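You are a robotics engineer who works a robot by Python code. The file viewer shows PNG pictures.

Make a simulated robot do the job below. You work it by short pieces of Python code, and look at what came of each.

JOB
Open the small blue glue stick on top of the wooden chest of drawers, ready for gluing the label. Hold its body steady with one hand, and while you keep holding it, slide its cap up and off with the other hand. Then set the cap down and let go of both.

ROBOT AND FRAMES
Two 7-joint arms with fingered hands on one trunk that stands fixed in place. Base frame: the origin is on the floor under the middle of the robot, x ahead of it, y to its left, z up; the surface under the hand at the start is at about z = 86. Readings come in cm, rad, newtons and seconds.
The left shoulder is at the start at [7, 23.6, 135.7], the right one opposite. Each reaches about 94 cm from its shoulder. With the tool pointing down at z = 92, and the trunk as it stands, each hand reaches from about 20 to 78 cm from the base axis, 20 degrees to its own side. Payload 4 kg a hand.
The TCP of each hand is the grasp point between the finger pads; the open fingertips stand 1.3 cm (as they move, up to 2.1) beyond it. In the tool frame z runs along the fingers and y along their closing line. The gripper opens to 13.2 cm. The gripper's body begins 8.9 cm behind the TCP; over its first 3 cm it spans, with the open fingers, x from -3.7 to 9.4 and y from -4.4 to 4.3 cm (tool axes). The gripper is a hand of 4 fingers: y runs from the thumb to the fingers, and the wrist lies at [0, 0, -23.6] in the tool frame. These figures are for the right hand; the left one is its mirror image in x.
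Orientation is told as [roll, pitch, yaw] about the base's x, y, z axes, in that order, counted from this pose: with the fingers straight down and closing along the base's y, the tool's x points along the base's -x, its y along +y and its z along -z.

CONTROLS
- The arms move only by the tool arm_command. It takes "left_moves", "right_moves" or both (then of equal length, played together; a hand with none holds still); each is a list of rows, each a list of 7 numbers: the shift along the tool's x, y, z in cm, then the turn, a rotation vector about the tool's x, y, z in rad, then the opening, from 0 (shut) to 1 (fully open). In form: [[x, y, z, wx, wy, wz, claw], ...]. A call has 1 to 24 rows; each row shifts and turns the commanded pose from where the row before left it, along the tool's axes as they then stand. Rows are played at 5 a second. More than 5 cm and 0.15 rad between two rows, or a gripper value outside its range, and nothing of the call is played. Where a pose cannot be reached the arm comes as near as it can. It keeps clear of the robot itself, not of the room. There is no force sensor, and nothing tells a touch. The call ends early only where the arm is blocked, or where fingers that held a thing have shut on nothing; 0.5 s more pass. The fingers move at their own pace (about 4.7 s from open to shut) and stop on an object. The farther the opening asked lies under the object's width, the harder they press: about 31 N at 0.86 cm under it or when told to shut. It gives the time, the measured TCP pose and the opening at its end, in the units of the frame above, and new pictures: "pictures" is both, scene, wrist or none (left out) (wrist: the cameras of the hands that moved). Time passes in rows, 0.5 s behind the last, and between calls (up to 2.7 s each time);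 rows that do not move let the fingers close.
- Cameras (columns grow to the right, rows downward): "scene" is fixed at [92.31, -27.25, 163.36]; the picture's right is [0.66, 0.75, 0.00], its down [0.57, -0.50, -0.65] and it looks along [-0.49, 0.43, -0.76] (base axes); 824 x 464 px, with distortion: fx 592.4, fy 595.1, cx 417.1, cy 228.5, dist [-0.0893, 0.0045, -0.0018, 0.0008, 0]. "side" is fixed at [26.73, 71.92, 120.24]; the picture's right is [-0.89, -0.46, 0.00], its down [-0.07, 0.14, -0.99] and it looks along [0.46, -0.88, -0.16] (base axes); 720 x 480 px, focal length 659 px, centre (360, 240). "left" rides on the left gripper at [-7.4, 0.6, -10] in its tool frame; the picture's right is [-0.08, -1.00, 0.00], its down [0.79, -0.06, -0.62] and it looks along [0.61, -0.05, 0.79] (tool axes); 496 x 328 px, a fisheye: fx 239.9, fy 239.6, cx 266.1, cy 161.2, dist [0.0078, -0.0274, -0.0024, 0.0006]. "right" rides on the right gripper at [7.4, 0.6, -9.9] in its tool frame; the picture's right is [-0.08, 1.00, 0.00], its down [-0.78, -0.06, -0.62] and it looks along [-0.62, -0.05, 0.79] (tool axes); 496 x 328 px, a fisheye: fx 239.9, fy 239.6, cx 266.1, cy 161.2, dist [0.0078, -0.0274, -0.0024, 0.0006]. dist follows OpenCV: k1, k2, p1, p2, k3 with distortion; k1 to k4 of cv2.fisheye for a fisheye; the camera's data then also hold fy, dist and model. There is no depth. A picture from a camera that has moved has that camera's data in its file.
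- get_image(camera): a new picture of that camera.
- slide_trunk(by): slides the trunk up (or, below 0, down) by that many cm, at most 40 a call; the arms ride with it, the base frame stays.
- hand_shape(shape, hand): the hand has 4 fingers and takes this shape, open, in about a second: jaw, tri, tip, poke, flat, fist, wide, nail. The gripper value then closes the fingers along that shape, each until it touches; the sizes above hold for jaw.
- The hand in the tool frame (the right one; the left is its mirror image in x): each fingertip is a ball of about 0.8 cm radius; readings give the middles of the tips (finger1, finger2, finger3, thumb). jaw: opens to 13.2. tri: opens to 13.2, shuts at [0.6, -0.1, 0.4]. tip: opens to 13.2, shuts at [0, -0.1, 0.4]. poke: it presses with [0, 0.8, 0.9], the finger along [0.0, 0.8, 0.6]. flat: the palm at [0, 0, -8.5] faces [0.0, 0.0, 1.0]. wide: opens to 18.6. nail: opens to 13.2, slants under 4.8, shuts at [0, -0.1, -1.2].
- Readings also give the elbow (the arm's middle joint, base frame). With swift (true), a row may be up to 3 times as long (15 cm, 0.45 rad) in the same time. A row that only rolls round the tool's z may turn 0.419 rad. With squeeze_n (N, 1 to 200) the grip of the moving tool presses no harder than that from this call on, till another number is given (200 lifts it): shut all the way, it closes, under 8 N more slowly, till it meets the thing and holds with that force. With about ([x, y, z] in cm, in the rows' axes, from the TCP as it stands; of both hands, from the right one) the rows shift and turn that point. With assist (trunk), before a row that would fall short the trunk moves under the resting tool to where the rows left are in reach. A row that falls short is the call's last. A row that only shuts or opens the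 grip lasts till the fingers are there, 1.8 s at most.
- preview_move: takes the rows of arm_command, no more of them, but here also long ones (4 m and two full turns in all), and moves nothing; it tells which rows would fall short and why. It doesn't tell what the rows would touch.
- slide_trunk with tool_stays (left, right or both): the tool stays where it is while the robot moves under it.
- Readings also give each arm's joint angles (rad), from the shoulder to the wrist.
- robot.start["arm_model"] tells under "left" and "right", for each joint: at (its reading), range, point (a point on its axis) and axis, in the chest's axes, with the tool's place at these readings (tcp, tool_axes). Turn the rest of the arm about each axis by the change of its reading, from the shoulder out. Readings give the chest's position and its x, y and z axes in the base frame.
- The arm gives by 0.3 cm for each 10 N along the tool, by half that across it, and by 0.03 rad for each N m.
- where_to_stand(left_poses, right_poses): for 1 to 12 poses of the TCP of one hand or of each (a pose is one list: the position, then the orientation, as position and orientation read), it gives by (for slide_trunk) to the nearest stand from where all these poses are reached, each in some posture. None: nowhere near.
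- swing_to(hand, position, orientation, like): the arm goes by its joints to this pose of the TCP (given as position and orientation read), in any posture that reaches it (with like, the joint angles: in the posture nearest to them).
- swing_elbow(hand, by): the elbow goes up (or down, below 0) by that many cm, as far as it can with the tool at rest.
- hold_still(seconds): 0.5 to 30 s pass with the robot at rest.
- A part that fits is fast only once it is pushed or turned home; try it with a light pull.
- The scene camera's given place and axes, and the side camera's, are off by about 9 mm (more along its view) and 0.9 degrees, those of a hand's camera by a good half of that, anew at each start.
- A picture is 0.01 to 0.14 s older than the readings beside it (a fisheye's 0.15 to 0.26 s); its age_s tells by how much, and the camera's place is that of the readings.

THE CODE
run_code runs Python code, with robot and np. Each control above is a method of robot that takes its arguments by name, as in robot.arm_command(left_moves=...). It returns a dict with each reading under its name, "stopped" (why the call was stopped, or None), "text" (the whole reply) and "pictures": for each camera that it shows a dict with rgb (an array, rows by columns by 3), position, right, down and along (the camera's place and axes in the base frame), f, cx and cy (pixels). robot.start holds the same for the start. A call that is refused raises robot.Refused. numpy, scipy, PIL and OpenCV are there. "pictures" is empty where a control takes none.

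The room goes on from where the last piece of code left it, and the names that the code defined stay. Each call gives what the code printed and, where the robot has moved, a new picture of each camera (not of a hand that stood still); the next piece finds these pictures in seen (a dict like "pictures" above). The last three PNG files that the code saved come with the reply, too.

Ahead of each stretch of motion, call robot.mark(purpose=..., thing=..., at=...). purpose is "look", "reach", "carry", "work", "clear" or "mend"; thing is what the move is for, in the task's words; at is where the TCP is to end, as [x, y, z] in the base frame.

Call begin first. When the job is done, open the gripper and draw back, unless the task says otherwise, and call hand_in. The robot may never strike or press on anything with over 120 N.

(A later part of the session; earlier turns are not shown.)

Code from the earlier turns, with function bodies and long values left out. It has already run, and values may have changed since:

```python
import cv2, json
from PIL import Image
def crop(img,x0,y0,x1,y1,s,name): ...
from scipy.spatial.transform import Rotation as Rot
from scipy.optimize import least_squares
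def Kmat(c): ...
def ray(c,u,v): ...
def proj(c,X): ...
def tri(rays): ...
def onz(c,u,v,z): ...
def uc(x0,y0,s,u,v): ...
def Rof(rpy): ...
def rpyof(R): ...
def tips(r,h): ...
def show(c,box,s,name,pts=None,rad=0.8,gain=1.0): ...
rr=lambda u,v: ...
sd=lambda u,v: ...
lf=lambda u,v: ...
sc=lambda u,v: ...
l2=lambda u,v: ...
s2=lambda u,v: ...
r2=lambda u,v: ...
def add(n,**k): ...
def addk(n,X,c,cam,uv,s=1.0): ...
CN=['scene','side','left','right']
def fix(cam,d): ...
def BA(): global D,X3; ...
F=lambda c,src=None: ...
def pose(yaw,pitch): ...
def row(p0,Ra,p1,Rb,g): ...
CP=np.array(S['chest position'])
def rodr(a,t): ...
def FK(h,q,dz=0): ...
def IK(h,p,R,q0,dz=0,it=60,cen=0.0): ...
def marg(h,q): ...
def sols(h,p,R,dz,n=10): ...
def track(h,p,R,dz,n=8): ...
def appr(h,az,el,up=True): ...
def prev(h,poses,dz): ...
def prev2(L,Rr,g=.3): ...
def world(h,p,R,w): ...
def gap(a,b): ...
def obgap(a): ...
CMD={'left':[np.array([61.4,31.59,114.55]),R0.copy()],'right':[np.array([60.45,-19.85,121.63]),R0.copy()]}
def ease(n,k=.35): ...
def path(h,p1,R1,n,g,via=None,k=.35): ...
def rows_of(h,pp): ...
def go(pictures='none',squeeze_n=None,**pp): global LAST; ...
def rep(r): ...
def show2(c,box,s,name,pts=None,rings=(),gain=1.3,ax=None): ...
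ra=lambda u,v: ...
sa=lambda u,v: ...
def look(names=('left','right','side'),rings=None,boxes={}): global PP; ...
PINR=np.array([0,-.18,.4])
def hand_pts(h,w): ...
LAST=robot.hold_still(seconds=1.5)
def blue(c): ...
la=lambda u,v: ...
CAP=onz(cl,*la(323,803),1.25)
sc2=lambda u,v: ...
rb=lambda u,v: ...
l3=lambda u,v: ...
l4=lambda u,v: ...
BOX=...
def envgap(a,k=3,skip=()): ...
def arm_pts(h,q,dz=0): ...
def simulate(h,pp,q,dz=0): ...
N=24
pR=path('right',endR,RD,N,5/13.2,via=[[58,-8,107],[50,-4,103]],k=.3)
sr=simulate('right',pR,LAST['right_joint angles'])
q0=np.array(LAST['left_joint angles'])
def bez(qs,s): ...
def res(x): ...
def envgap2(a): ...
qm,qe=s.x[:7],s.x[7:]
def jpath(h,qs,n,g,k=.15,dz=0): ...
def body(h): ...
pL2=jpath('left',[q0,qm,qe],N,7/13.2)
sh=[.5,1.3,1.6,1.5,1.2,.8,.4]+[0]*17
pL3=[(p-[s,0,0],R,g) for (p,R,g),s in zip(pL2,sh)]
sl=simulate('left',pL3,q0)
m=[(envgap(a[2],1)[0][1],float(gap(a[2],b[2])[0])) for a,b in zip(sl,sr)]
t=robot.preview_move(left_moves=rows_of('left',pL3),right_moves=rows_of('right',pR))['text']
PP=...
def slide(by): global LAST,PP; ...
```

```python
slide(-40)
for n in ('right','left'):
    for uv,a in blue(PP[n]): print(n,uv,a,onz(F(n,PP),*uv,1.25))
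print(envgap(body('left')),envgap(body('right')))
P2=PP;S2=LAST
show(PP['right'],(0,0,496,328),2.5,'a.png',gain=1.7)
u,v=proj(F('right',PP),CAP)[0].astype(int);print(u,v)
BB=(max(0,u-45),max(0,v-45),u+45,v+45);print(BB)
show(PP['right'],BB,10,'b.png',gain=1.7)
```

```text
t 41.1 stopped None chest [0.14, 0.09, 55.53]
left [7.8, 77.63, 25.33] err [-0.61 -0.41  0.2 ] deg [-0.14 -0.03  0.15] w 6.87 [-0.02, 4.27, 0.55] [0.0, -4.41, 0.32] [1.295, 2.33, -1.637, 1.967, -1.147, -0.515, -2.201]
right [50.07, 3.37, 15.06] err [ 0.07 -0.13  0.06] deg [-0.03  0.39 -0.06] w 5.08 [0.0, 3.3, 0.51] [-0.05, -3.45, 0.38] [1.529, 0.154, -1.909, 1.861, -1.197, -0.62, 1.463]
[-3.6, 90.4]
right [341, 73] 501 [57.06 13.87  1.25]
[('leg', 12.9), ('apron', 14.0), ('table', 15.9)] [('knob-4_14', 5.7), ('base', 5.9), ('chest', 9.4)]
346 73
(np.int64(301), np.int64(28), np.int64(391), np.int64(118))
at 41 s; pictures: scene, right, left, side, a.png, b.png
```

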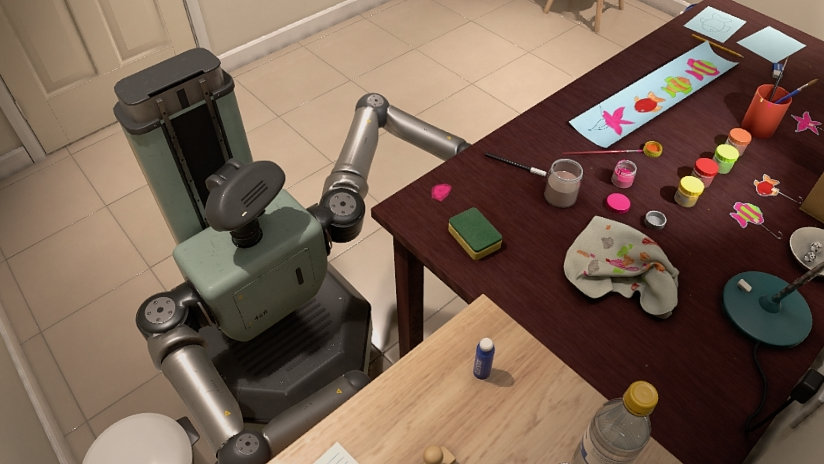

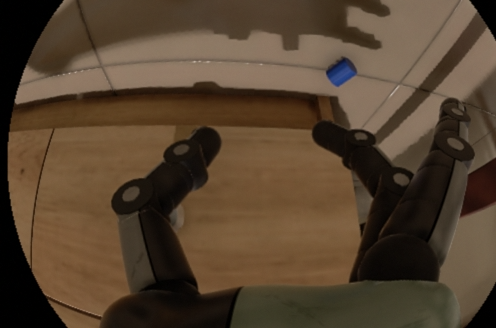

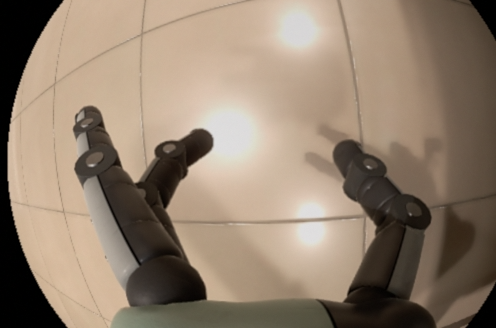

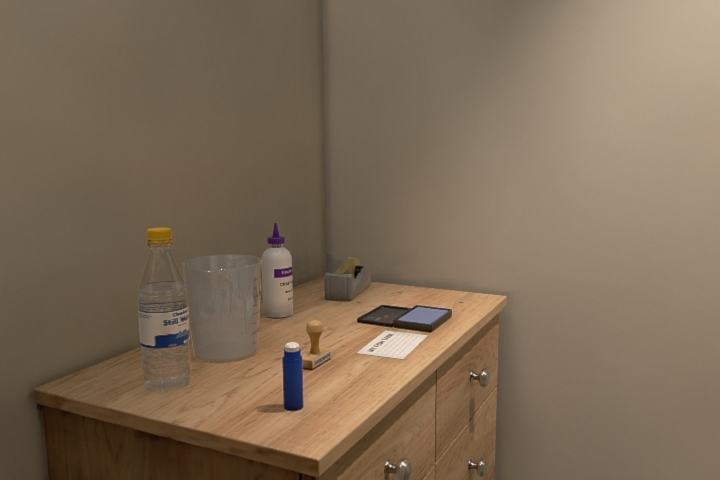

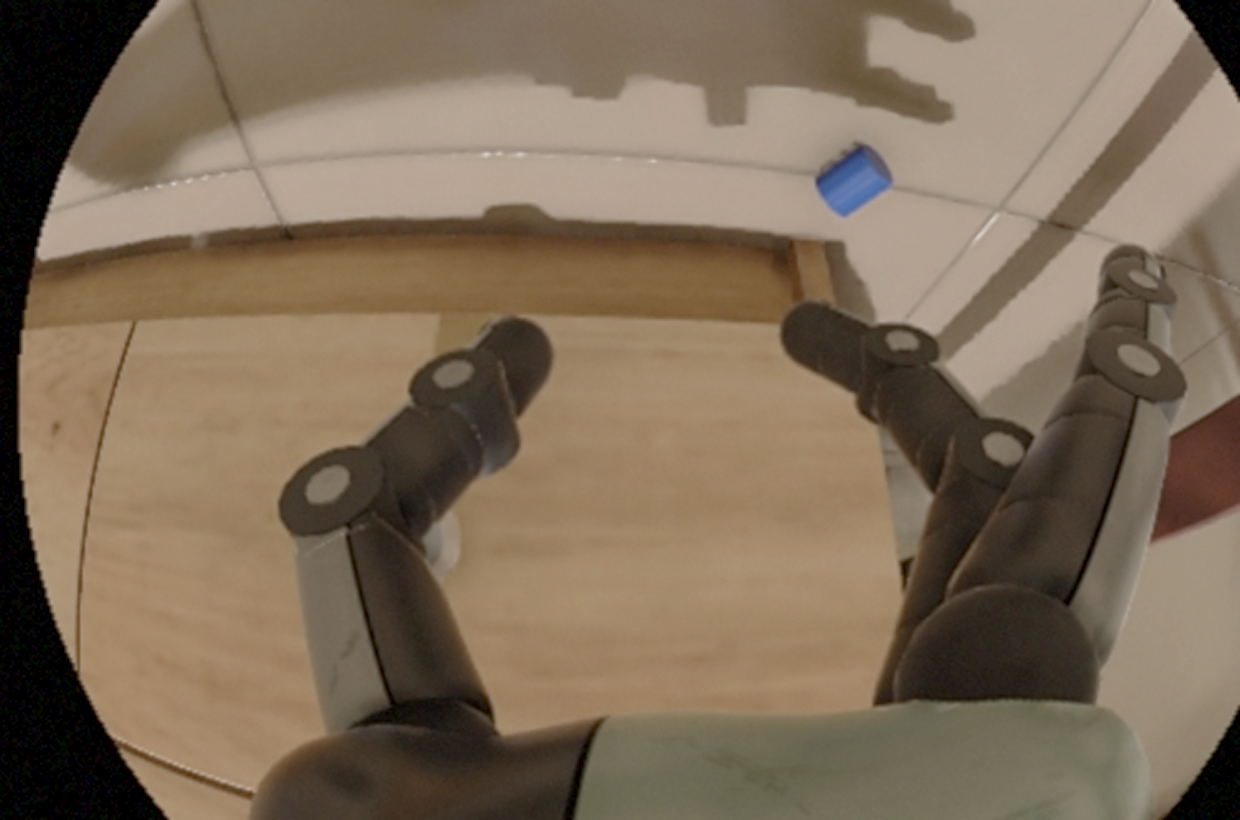

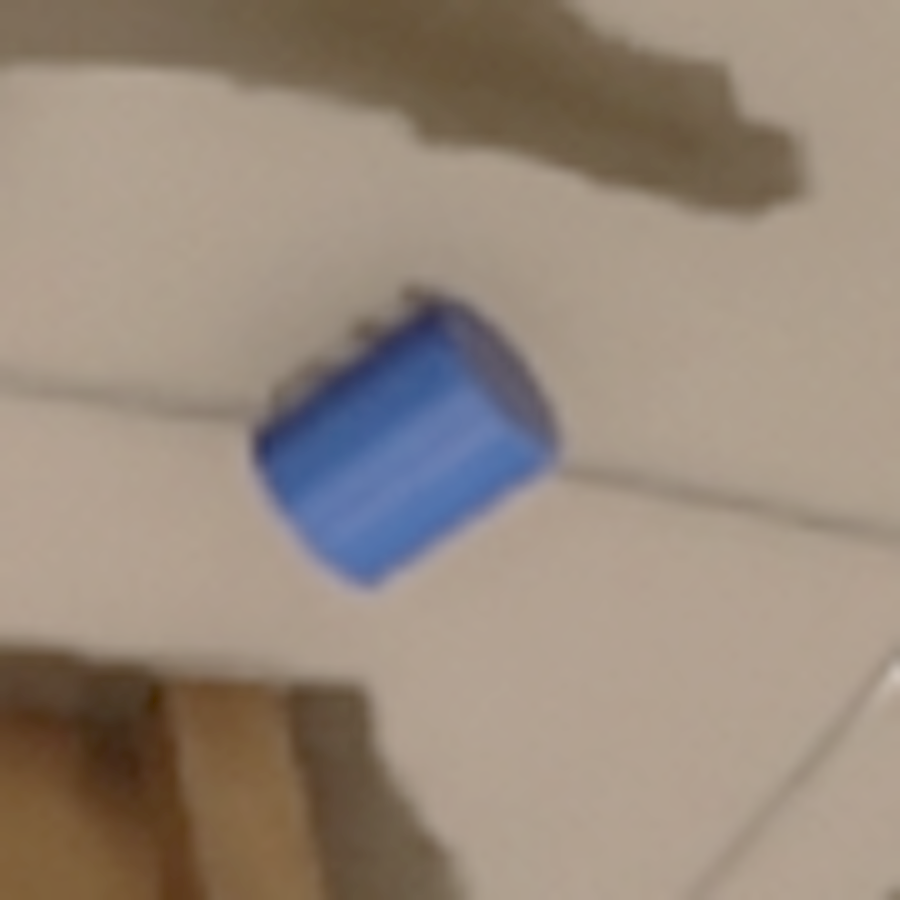

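```python
from scipy.spatial import ConvexHull
def cyl_pts(c,u,r=1.25,L=2.95,n=32):
    u=u/np.linalg.norm(u);a=np.cross(u,[.3,.2,1]);a/=np.linalg.norm(a);b=np.cross(u,a);t=np.linspace(0,2*np.pi,n,endpoint=False)
    ring=r*(np.cos(t)[:,None]*a+np.sin(t)[:,None]*b);return np.vstack([c+u*L/2+ring,c-u*L/2+ring])
def contour(cam,box,thr=8,s=6):
    im=cv2.resize(cam['rgb'][box[1]:box[3],box[0]:box[2]].astype(np.float32),None,fx=s,fy=s,interpolation=cv2.INTER_CUBIC)
    m=(im[...,2]-im[...,0]>thr).astype(np.uint8);cs_=max(cv2.findContours(m,cv2.RETR_EXTERNAL,cv2.CHAIN_APPROX_NONE)[0],key=cv2.contourArea)[::4,0]
    return (cs_+.5)/s-.5+np.array(box[:2])
def sd_hull(uv,pts):
    H=ConvexHull(uv);return (pts@H.equations[:,:2].T+H.equations[:,2]).max(1)
def draw(cam,box,s,name,X,T=None,gain=1.5):
    show(cam,box,s,name,T,gain=gain);im=np.array(Image.open(name))
    for u,v in proj(cam,X): cv2.circle(im,(int(round((u-box[0]+.5)*s-.5)),int(round((v-box[1]+.5)*s-.5))),1,(255,255,0),-1)
    Image.fromarray(im).save(name)
cr=F('right',P2);ct=contour(cr,BB)
dirv=lambda a:np.array([np.cos(a),np.sin(a),0])
s=least_squares(lambda x:sd_hull(proj(cr,cyl_pts(np.array([x[0],x[1],1.23]),dirv(x[2]),x[3],x[4])),ct),[57,14,2.5,1.25,2.95]);print(s.x,np.degrees(s.x[2]),np.std(s.fun))
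CAP=np.array([s.x[0],s.x[1],1.23]);CAZ=np.degrees(s.x[2])
draw(cr,BB,10,'a.png',cyl_pts(CAP,dirv(s.x[2])))
print('side panel foot',onz(cr,*uc(301,28,10,165,682),0),onz(cr,*uc(301,28,10,285,688),0),'plinth',onz(cr,*uc(0,0,2.5,600,236),0))
o,d=ray(cr,*uc(0,0,2.5,650,317));print('drawer bottom',o+d*(61.6-o[0])/d[0])
for uv in ((1180,532),(1200,420)):
    o,d=ray(cr,*uc(0,0,2.5,*uv));print('stretcher',[o+d*(y-o[1])/d[1] for y in (24.8,27.5)])
DZ=LAST['chest position'][2]-CP[2]
for az,el in ((CAZ,80),(CAZ,70),(CAZ,60),(CAZ+12,70),(CAZ+12,60),(CAZ+90,60),(CAZ+90,50),(CAZ+80,55)):
    R=appr('right',az,el,up=False);g=CAP+[0,0,.15]-R@PINR
    q=LAST['right_joint angles'];pp=path('right',g,R,10,.3);sim=simulate('right',pp,q,DZ)
    print(round(az),el,sim[-1][0],round(sim[-1][1],3),envgap(sim[-1][2],4),robot.preview_move(right_moves=rows_of('right',pp))['text'].split('\n')[0][:120])
```

```text
[57.01 13.83  2.64  1.21  2.75] 151.24093487566194 0.22356299349852168
side panel foot [63.21 12.97  0.  ] [63.06 14.77  0.  ] plinth [64.01  2.18  0.  ]
drawer bottom [61.6   4.44  6.74]
stretcher [array([53.67, 24.8 , 20.01]), array([55.37, 27.5 , 19.84])]
stretcher [array([51.16, 24.8 , 16.07]), array([52.57, 27.5 , 15.45])]
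151 80 [ 1.11 -0.4  -1.53  0.13 -1.12 -0.48  1.1 ] 0.412 [('chest', -1.1), ('floor', 0.4), ('knob-4_34', 1.4), ('stretcher', 3.1)] right hand would fall short: row 8, 9, 10 (row 8: the arm would meet the robot's body; short by 0.4 cm and 0.017 rad; no
151 70 [ 1.04 -0.4  -1.47  0.38 -1.07 -0.8   1.16] 0.233 [('floor', 0.4), ('chest', 2.3), ('stretcher', 2.5), ('knob-4_34', 7.8)] right hand would fall short: row 8, 9, 10 (row 8: the arm would meet the robot's body; short by 0.5 cm and 0.017 rad; no
151 60 [ 0.96 -0.4  -1.48  0.5  -0.97 -1.06  1.14] 0.164 [('stretcher', 0.4), ('floor', 0.4), ('chest', 2.3), ('leg', 8.4)] right hand would fall short: row 8 (row 8: the arm would meet the robot's body; short by 1.3 cm and 0.052 rad; no clear 
163 70 [ 1.12 -0.4  -1.76  0.57 -1.11 -0.56  1.23] 0.037 [('floor', 0.4), ('chest', 2.9), ('stretcher', 3.8), ('knob-4_34', 11.2)] right hand would fall short: row 9 (row 9: the arm would meet the robot's body; short by 0.5 cm and 0.017 rad; another p
163 60 [ 1.07 -0.39 -1.78  0.69 -1.07 -0.79  1.3 ] 0.0 [('floor', 0.4), ('stretcher', 2.3), ('chest', 2.9), ('leg', 8.3)] right hand would fall short: row 9 (row 9: the arm would meet the robot's body; short by 0.5 cm and 0.017 rad; another p
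241 60 [ 1.21  0.07 -1.93  1.2  -0.55 -0.21 -0.04] 0.0 [('chest', -0.2), ('floor', 0.4), ('knob-4_34', 2.9), ('knob-4_14', 4.7)] every row is in reach
241 50 [ 1.17  0.17 -1.97  1.29 -0.29 -0.23 -0.13] 0.0 [('chest', -0.1), ('floor', -0.0), ('knob-4_14', 3.9), ('knob-4_34', 5.8)] every row is in reach
231 55 [ 1.18  0.11 -1.95  1.29 -0.43 -0.38  0.09] 0.0 [('floor', 0.2), ('chest', 0.4), ('stretcher', 5.7), ('knob-4_34', 5.7)] every row is in reach
at 41 s; pictures: scene, side, a.png
```

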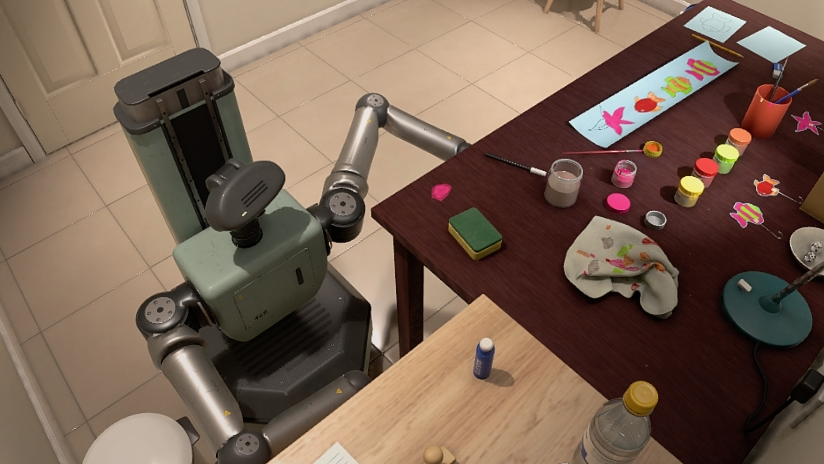

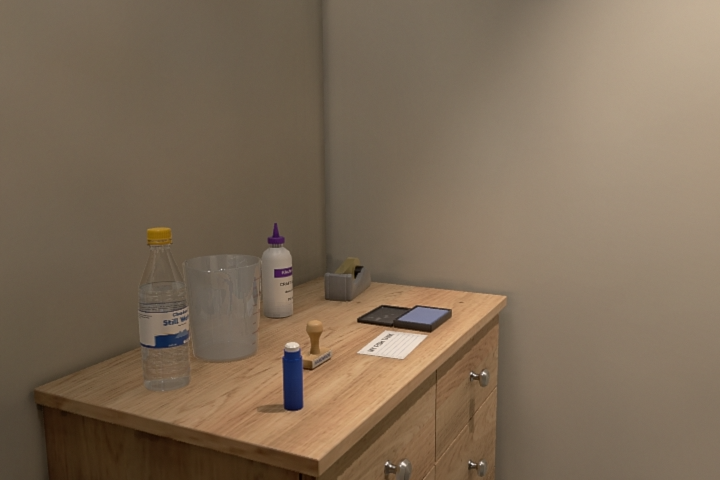

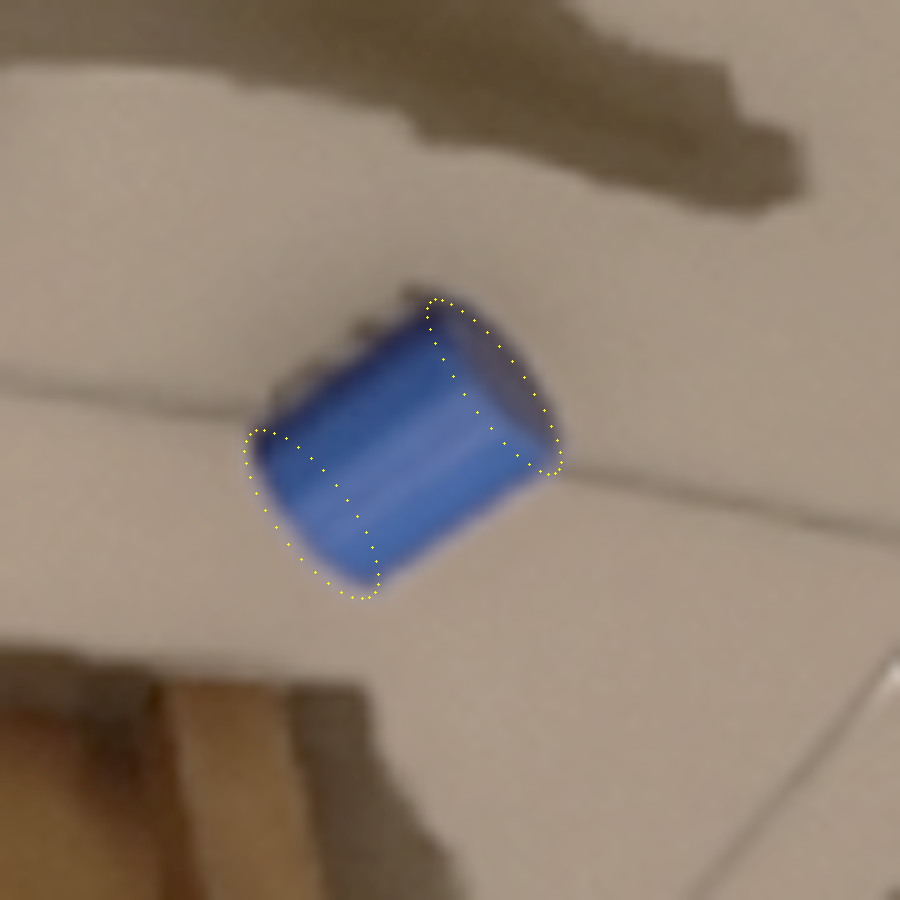

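```python
ct=contour(cr,BB,thr=-12)
s=least_squares(lambda x:sd_hull(proj(cr,cyl_pts(np.array([x[0],x[1],1.23]),dirv(x[2]),x[3],x[4])),ct),[57,14,2.5,1.25,2.95]);print(s.x,np.degrees(s.x[2]),np.std(s.fun))
CAP=np.array([56.93,13.88,1.23]);CAZ=150.
BOX['chest']=((61.3,-62,6.5),(104,14.9,85));BOX['plinth']=((63,-62,0),(104,14.9,7));BOX['stretcher']=((30,24.4,15),(100,28,20.5))
def tilted(az,el,roll,up=False):
    return Rot.from_rotvec(-np.radians(roll)*dirv(np.radians(az+180))).as_matrix()@appr('right',az,el,up)
for az in (240,232,225):
  for el in (55,65):
    for roll in (0,7,12):
        R=tilted(az,el,roll);g=CAP+[0,0,.25]-R@PINR
        pp=path('right',g,R,10,4.4/13.2);sim=simulate('right',pp,LAST['right_joint angles'],DZ)
        print(az,el,roll,R[:,1],sim[-1][0],envgap(sim[-1][2],4),robot.preview_move(right_moves=rows_of('right',pp))['text'].split('\n')[0][:100])
```

```text
[56.91 13.83  2.65  1.31  2.95] 151.67760807464455 0.20042491721062097
240 55 0 [-0.87  0.5   0.  ] [ 1.19  0.13 -1.95  1.26 -0.43 -0.25 -0.06] [('chest', 0.3), ('floor', 0.3), ('plinth', 1.5), ('knob-4_34', 4.4)] every row is in reach
240 55 7 [-0.86  0.5  -0.12] [ 1.21  0.11 -1.99  1.31 -0.4  -0.39 -0.07] [('floor', -1.0), ('chest', 0.5), ('plinth', 1.7), ('knob-4_34', 6.1)] every row is in reach
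240 55 12 [-0.85  0.49 -0.21] [ 1.22  0.08 -2.03  1.34 -0.38 -0.49 -0.08] [('floor', -1.1), ('chest', 0.8), ('plinth', 1.8), ('knob-4_14', 7.3)] every row is in reach
240 65 0 [-0.87  0.5   0.  ] [ 1.23  0.01 -1.91  1.13 -0.68 -0.19  0.01] [('chest', -0.3), ('floor', 0.5), ('plinth', 1.4), ('knob-4_34', 2.9)] every row is in reach
240 65 7 [-0.86  0.5  -0.12] [ 1.24 -0.01 -1.94  1.18 -0.67 -0.34  0.03] [('floor', -0.5), ('chest', 0.2), ('plinth', 1.5), ('knob-4_34', 5.3)] every row is in reach
240 65 12 [-0.85  0.49 -0.21] [ 1.24 -0.03 -1.97  1.21 -0.67 -0.45  0.04] [('floor', -1.1), ('chest', 0.5), ('plinth', 1.7), ('knob-4_34', 7.0)] every row is in reach
232 55 0 [-0.79  0.62  0.  ] [ 1.19  0.12 -1.95  1.3  -0.43 -0.37  0.08] [('floor', 0.3), ('chest', 1.0), ('plinth', 1.9), ('knob-4_34', 5.6)] every row is in reach
232 55 7 [-0.78  0.61 -0.12] [ 1.2   0.08 -2.    1.32 -0.43 -0.51  0.08] [('floor', -1.0), ('chest', 1.2), ('plinth', 2.1), ('knob-4_34', 7.3)] every row is in reach
232 55 12 [-0.77  0.6  -0.21] [ 1.21  0.04 -2.03  1.33 -0.43 -0.6   0.08] [('floor', -1.1), ('chest', 1.4), ('plinth', 2.2), ('stick', 8.3)] every row is in reach
232 65 0 [-0.79  0.62  0.  ] [ 1.22  0.   -1.9   1.15 -0.69 -0.28  0.16] [('chest', 0.4), ('floor', 0.5), ('plinth', 1.8), ('knob-4_34', 4.1)] every row is in reach
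232 65 7 [-0.78  0.61 -0.12] [ 1.23 -0.04 -1.93  1.18 -0.71 -0.42  0.17] [('floor', -0.5), ('chest', 0.7), ('plinth', 2.0), ('knob-4_34', 6.5)] every row is in reach
232 65 12 [-0.77  0.6  -0.21] [ 1.22 -0.07 -1.95  1.19 -0.73 -0.51  0.19] [('floor', -1.1), ('chest', 1.0), ('plinth', 2.1), ('knob-4_34', 8.0)] every row is in reach
225 55 0 [-0.71  0.71  0.  ] [ 1.18  0.09 -1.95  1.31 -0.45 -0.47  0.2 ] [('floor', 0.3), ('chest', 1.6), ('plinth', 2.4), ('knob-4_34', 6.6)] every row is in reach
225 55 7 [-0.7   0.7  -0.12] [ 1.2   0.04 -2.    1.32 -0.48 -0.59  0.22] [('floor', -1.0), ('chest', 1.8), ('plinth', 2.5), ('knob-4_34', 8.3)] every row is in reach
225 55 12 [-0.69  0.69 -0.21] [ 1.21 -0.   -2.03  1.31 -0.5  -0.67  0.23] [('floor', -1.1), ('chest', 1.9), ('plinth', 2.7), ('base', 8.4)] every row is in reach
225 65 0 [-0.71  0.71  0.  ] [ 1.21 -0.01 -1.89  1.16 -0.71 -0.36  0.28] [('floor', 0.5), ('chest', 1.0), ('plinth', 2.2), ('knob-4_34', 5.1)] every row is in reach
225 65 7 [-0.7   0.7  -0.12] [ 1.22 -0.06 -1.92  1.16 -0.76 -0.48  0.31] [('floor', -0.5), ('chest', 1.3), ('plinth', 2.4), ('knob-4_34', 7.4)] every row is in reach
225 65 12 [-0.69  0.69 -0.21] [ 1.21 -0.11 -1.94  1.15 -0.79 -0.56  0.32] [('floor', -1.1), ('chest', 1.4), ('plinth', 2.5), ('stretcher', 7.8)] every row is in reach
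at 41 s; pictures: scene, side
```

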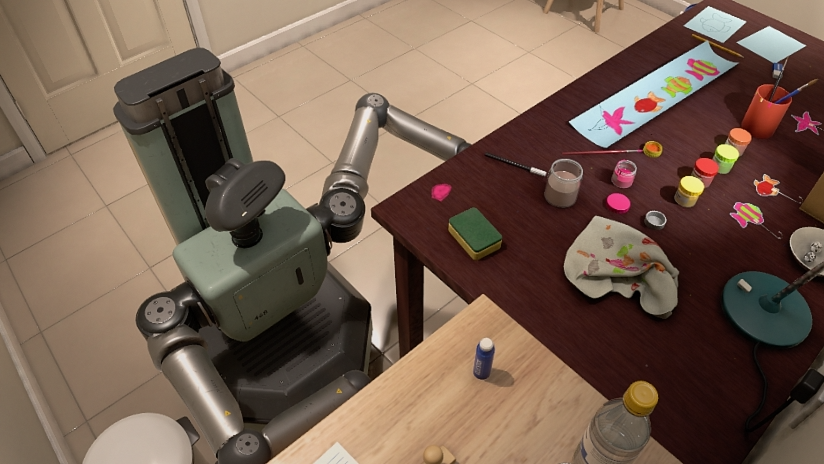

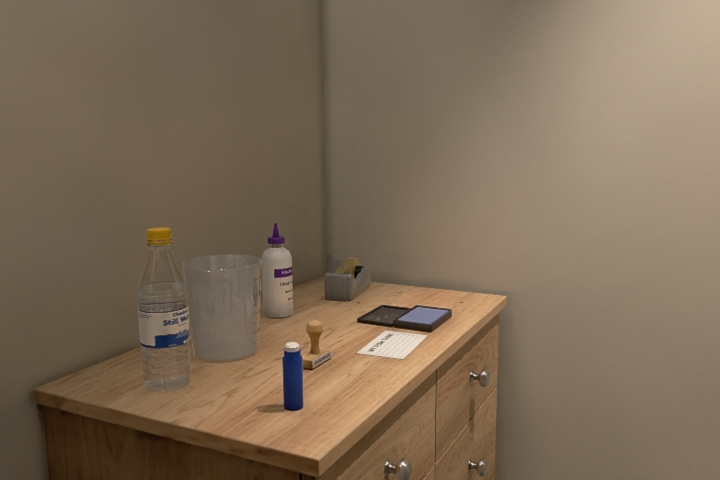

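```python
RF=appr('right',231,60,up=False);PINF=np.array([0,-.1,.43]);GF=CAP+[0,0,.25]-RF@PINF
pR=path('right',GF-4.5*RF[:,2],RF,11,4.6/13.2,via=[GF-10*RF[:,2]])
sim=simulate('right',pR,LAST['right_joint angles'],DZ);print([envgap(a[2],1) for a in sim])
t=robot.preview_move(right_moves=rows_of('right',pR))['text'];print(t)
if 'every row' in t:
    robot.mark(purpose='mend',thing='fallen cap on the floor',at=[round(float(v),1) for v in GF])
    r=go(right=pR);print(LAST['right_elbow'],envgap(body('right'),5))
    P3={n:robot.get_image(camera=n)['pictures'][n] for n in ('right',)};S3=LAST;cr=F('right',P3)
    u,v=proj(cr,CAP)[0].astype(int);B3=(u-45,v-45,u+45,v+45);ct=contour(cr,B3,thr=-5)
    s=least_squares(lambda x:sd_hull(proj(cr,cyl_pts(np.array([x[0],x[1],1.23]),dirv(x[2]),x[3],x[4])),ct),[57,14,2.6,1.25,2.95]);print(s.x,np.degrees(s.x[2]),np.std(s.fun))
    draw(cr,(170,30,380,200),6,'a.png',cyl_pts(CAP,dirv(np.radians(151.5))),tips(LAST,'right'))
    show(cr,(0,0,496,328),2.5,'b.png',gain=1.7)
```

```text
[[('knob-4_14', 5.7)], [('knob-4_14', 5.2)], [('knob-4_14', 4.9)], [('knob-4_14', 4.9)], [('knob-4_14', 4.9)], [('chest', 4.5)], [('chest', 3.6)], [('chest', 2.7)], [('chest', 2.1)], [('chest', 1.6)], [('chest', 1.5)]]
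every row is in reach
right fingertips at the last pose, as now bent (base frame): [[45.7, 16.4, 5.7], [53.0, 14.2, 5.3], [48.3, 19.4, 8.0], [58.2, 9.9, 5.4]]
t 44.3 stopped None chest [-0.05, 0.14, 55.62]
left [7.79, 77.63, 25.28] err [-0.62 -0.41  0.15] deg [-0.14 -0.03  0.15] w 6.87 [-0.02, 4.27, 0.55] [0.0, -4.41, 0.32] [1.297, 2.33, -1.642, 1.965, -1.143, -0.517, -2.203]
right [55.41, 11.96, 5.93] err [ 0.11 -0.07  0.18] deg [-0.31  0.12 -0.18] w 4.71 [-0.04, 3.07, 0.53] [0.06, -3.23, 0.36] [1.422, 0.073, -2.121, 1.433, -0.52, -0.305, 0.398]
[41.28, -23.94, 48.83] [('chest', 1.4), ('plinth', 3.1), ('floor', 4.6), ('knob-4_34', 5.2), ('knob-4_14', 6.2)]
[56.97 13.77  2.62  1.26  2.8 ] 150.27712737450847 0.8655948649140928
at 44 s; pictures: scene, right, side, a.png, b.png
```

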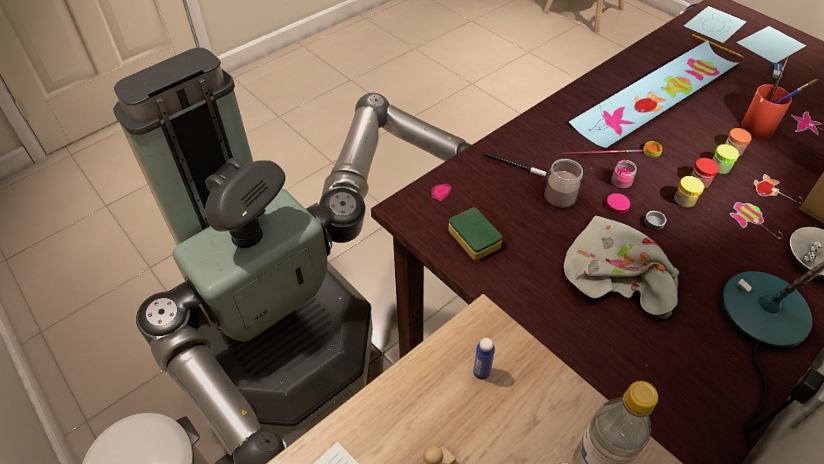

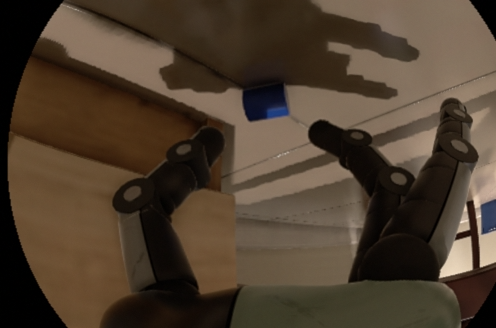

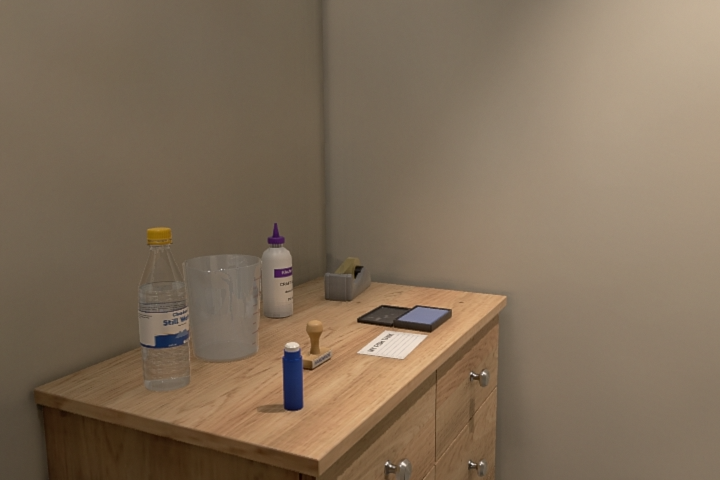

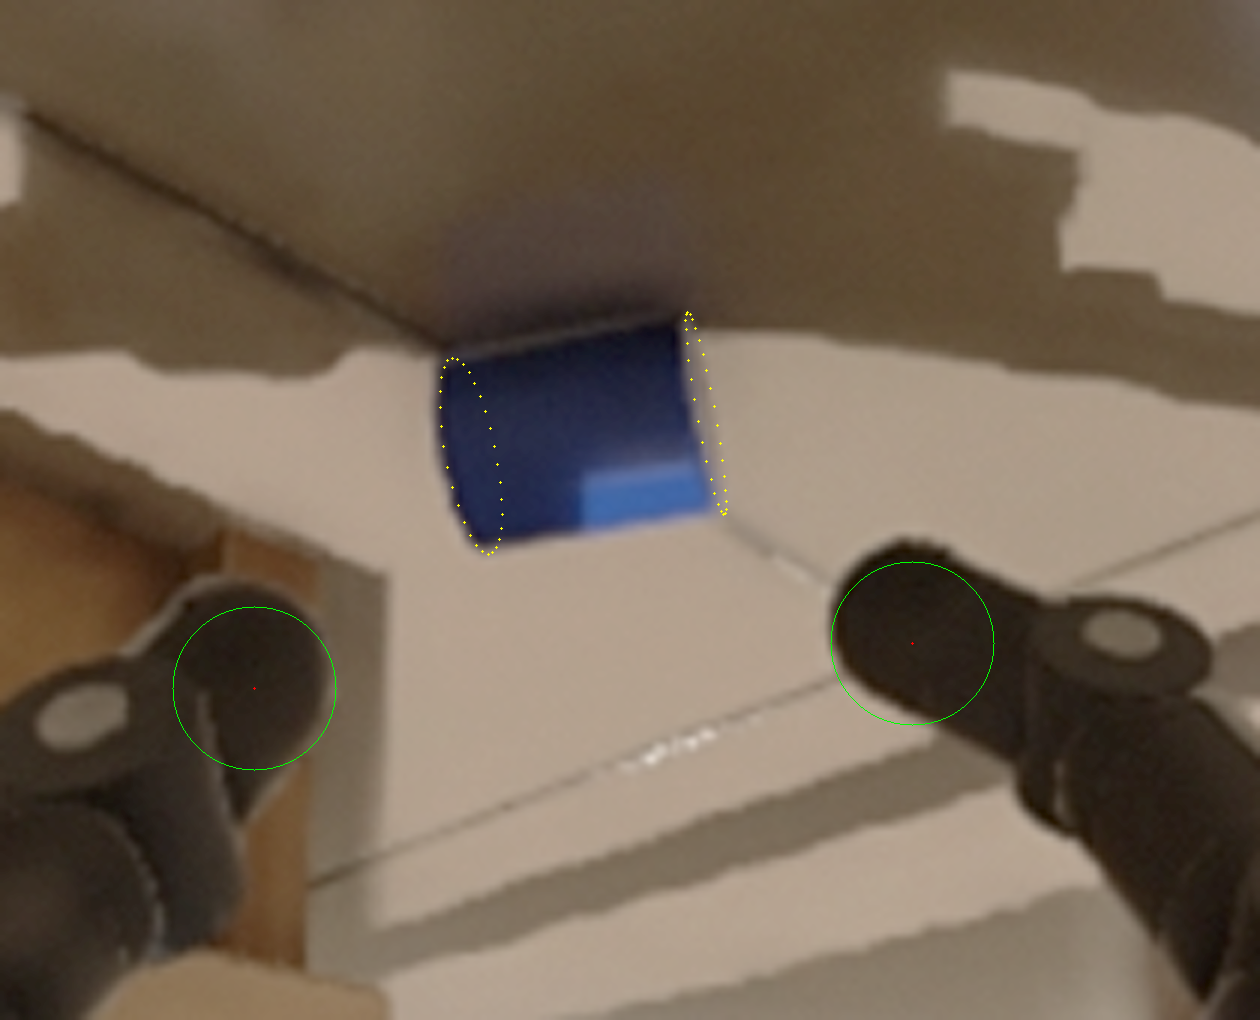

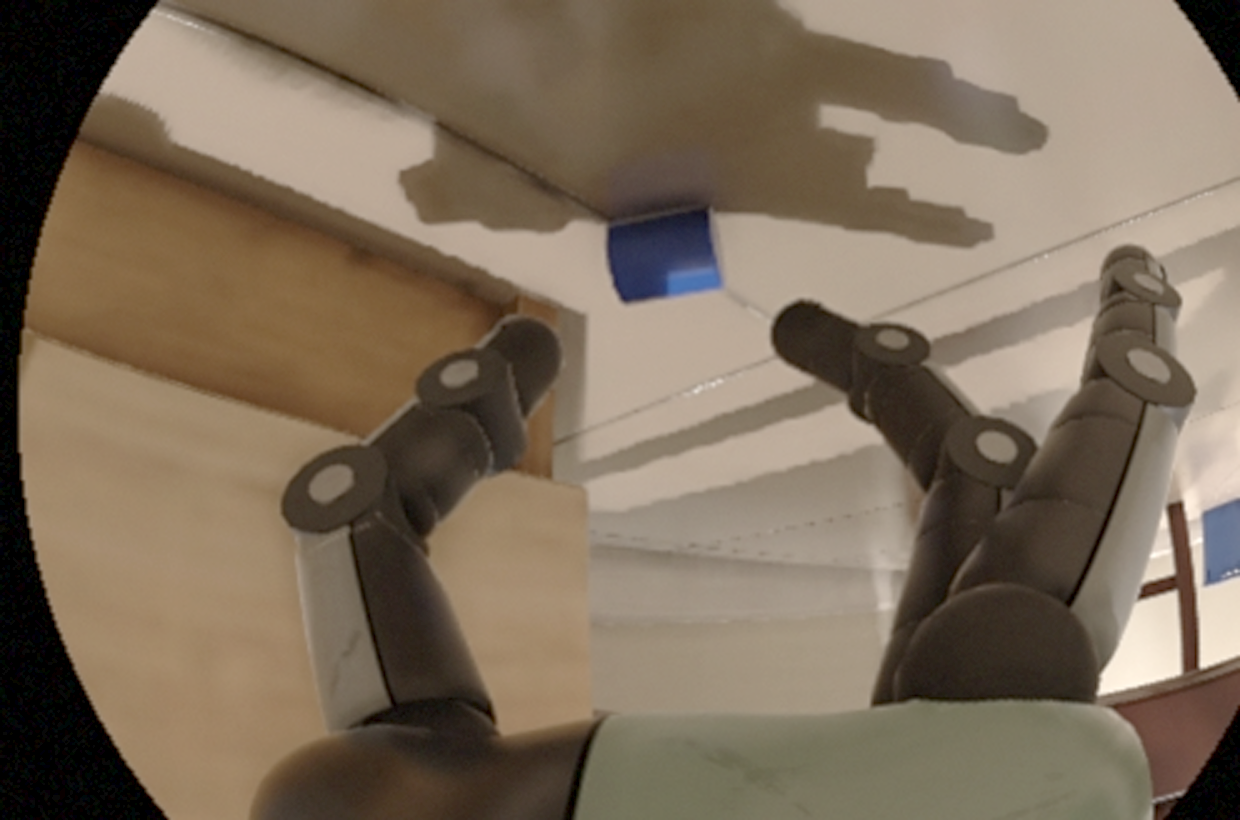

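```python
o,d=ray(cr,*uc(0,0,2.5,586,489));c=o+d*(14.6-o[1])/d[1];print('drawer corner',c)
CAP=np.array([56.96,13.81,1.23]);CAZ=150.6
GF=CAP+[0,0,.22]-RF@PINF-[.08,-.06,.1]
pR=path('right',GF,RF,7,4.6/13.2)
t=robot.preview_move(right_moves=rows_of('right',pR))['text'];print(t)
if 'every row' in t and c[0]>61:
    r=go(right=pR);print(LAST['right_elbow'],envgap(body('right'),5));print(tips(LAST,'right'))
    P4={n:robot.get_image(camera=n)['pictures'][n] for n in ('right',)};cr=F('right',P4)
    draw(cr,(160,60,380,230),6,'a.png',cyl_pts(CAP,dirv(np.radians(CAZ))),tips(LAST,'right'),gain=1.8)
```

```text
drawer corner [61.43 14.6   7.18]
every row is in reach
right fingertips at the last pose, as now bent (base frame): [[47.0, 18.0, 1.7], [54.4, 15.8, 1.3], [49.5, 21.1, 4.0], [59.4, 11.7, 1.5]]
t 46.0 stopped None chest [-0.05, 0.15, 55.62]
left [7.72, 77.64, 25.19] err [-0.69 -0.4   0.06] deg [-0.14 -0.03  0.15] w 6.87 [-0.02, 4.27, 0.55] [0.0, -4.41, 0.32] [1.297, 2.33, -1.642, 1.965, -1.143, -0.517, -2.201]
right [56.61, 13.52, 1.74] err [-0.06 -0.25  0.02] deg [-0.36  0.16 -0.18] w 4.71 [-0.04, 3.07, 0.53] [0.06, -3.23, 0.36] [1.325, -0.007, -2.142, 1.236, -0.469, -0.253, 0.332]
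[40.56, -20.57, 45.74] [('floor', 0.4), ('chest', 0.8), ('plinth', 1.9), ('knob-4_34', 4.7), ('knob-4_14', 6.4)]
[[46.9  17.96  1.72]
 [54.42 15.69  1.29]
 [49.5  21.05  3.95]
 [59.19 11.58  1.4 ]]
at 46 s; pictures: scene, right, side, a.png
```

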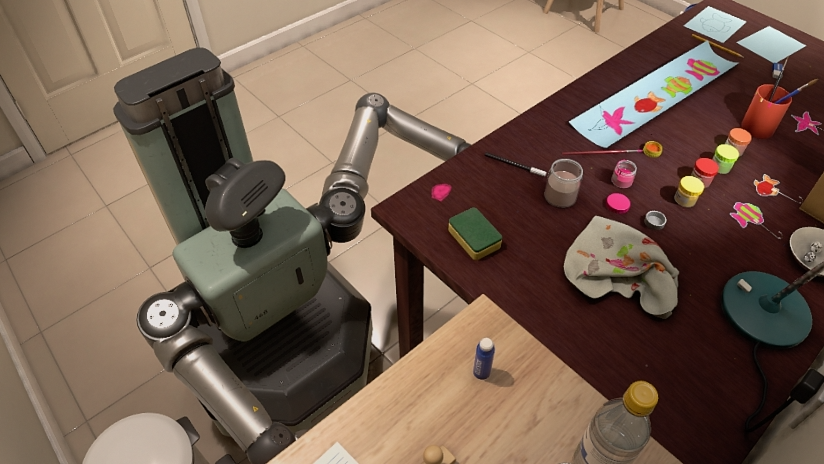

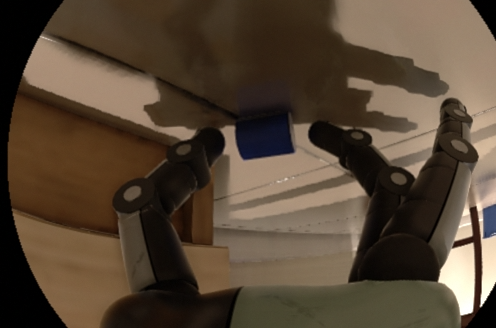

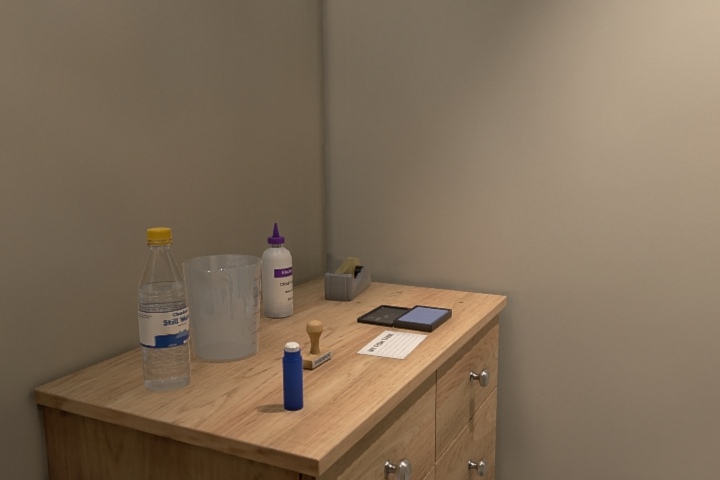

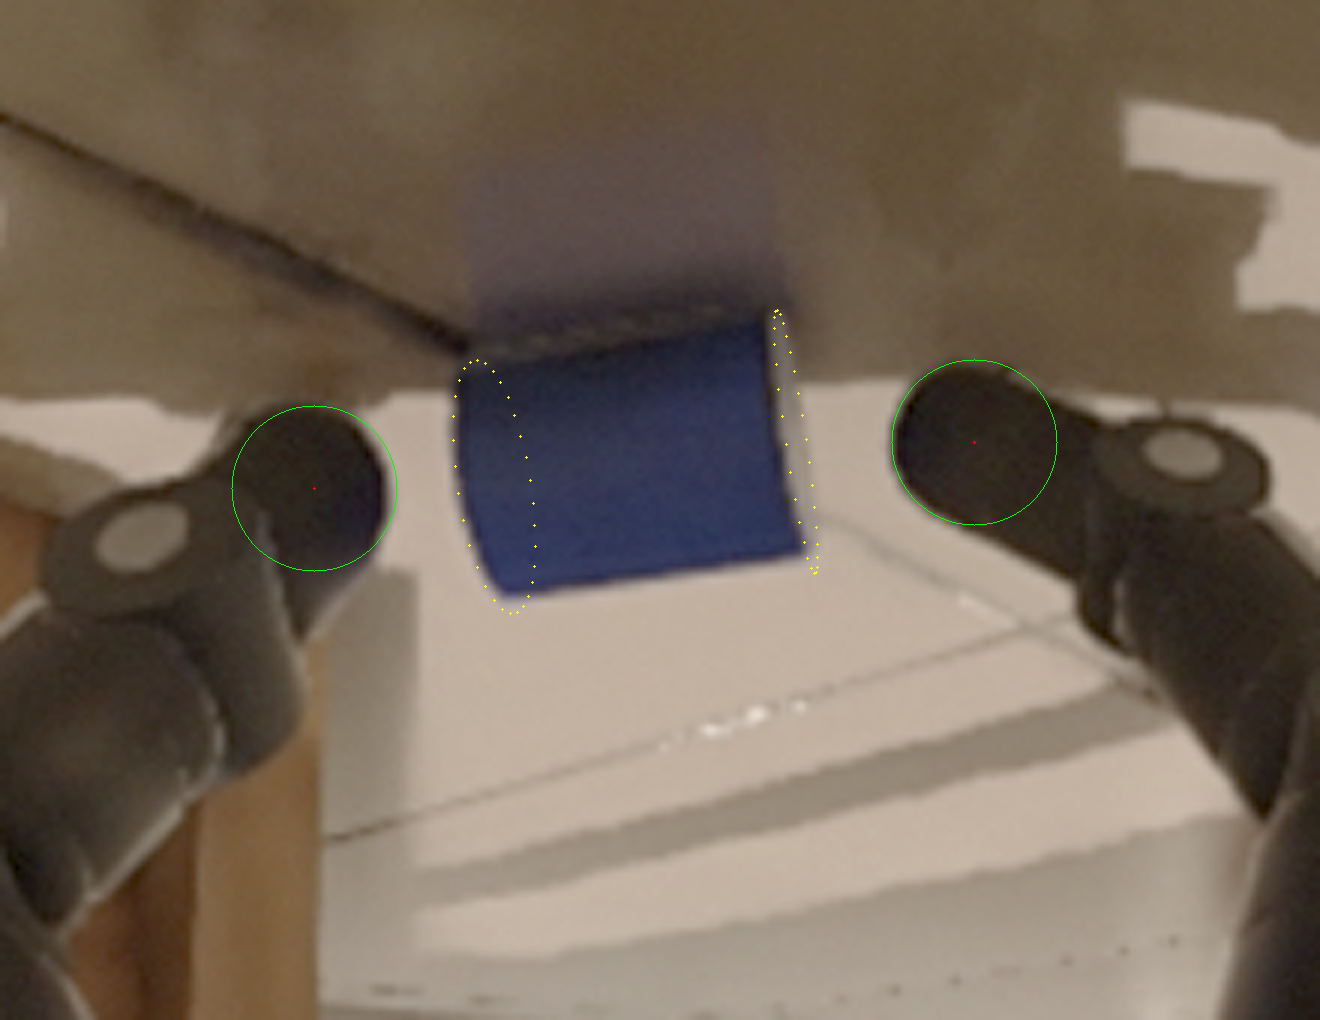

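```python
p=CMD['right'][0]+[.17,.17,.06]
pR=[(p,RF,4.1/13.2),(p,RF,3.6/13.2),(p,RF,0.),(p,RF,0.)]
r=go(right=pR,squeeze_n=6);print(tips(LAST,'right'))
P5={n:robot.get_image(camera=n)['pictures'][n] for n in ('right',)};cr=F('right',P5);S5=LAST
show(cr,(160,60,380,230),6,'a.png',tips(LAST,'right'),gain=1.8)
```

```text
t 48.5 stopped None chest [-0.05, 0.15, 55.62]
left [7.71, 77.64, 25.2] err [-0.7  -0.4   0.07] deg [-0.14 -0.03  0.15] w 6.87 [-0.02, 4.27, 0.55] [0.0, -4.41, 0.32] [1.297, 2.33, -1.642, 1.965, -1.143, -0.517, -2.201]
right [56.86, 13.83, 1.83] err [ 0.02 -0.11  0.05] deg [-0.31  0.12 -0.18] w 2.07 [-0.02, 1.79, 0.49] [0.01, -1.95, 0.31] [1.325, -0.014, -2.138, 1.225, -0.473, -0.248, 0.332]
[[48.52 17.89  0.93]
 [55.64 15.16  1.41]
 [51.05 21.    3.1 ]
 [58.46 12.71  1.56]]
at 48 s; pictures: scene, right, side, a.png
```

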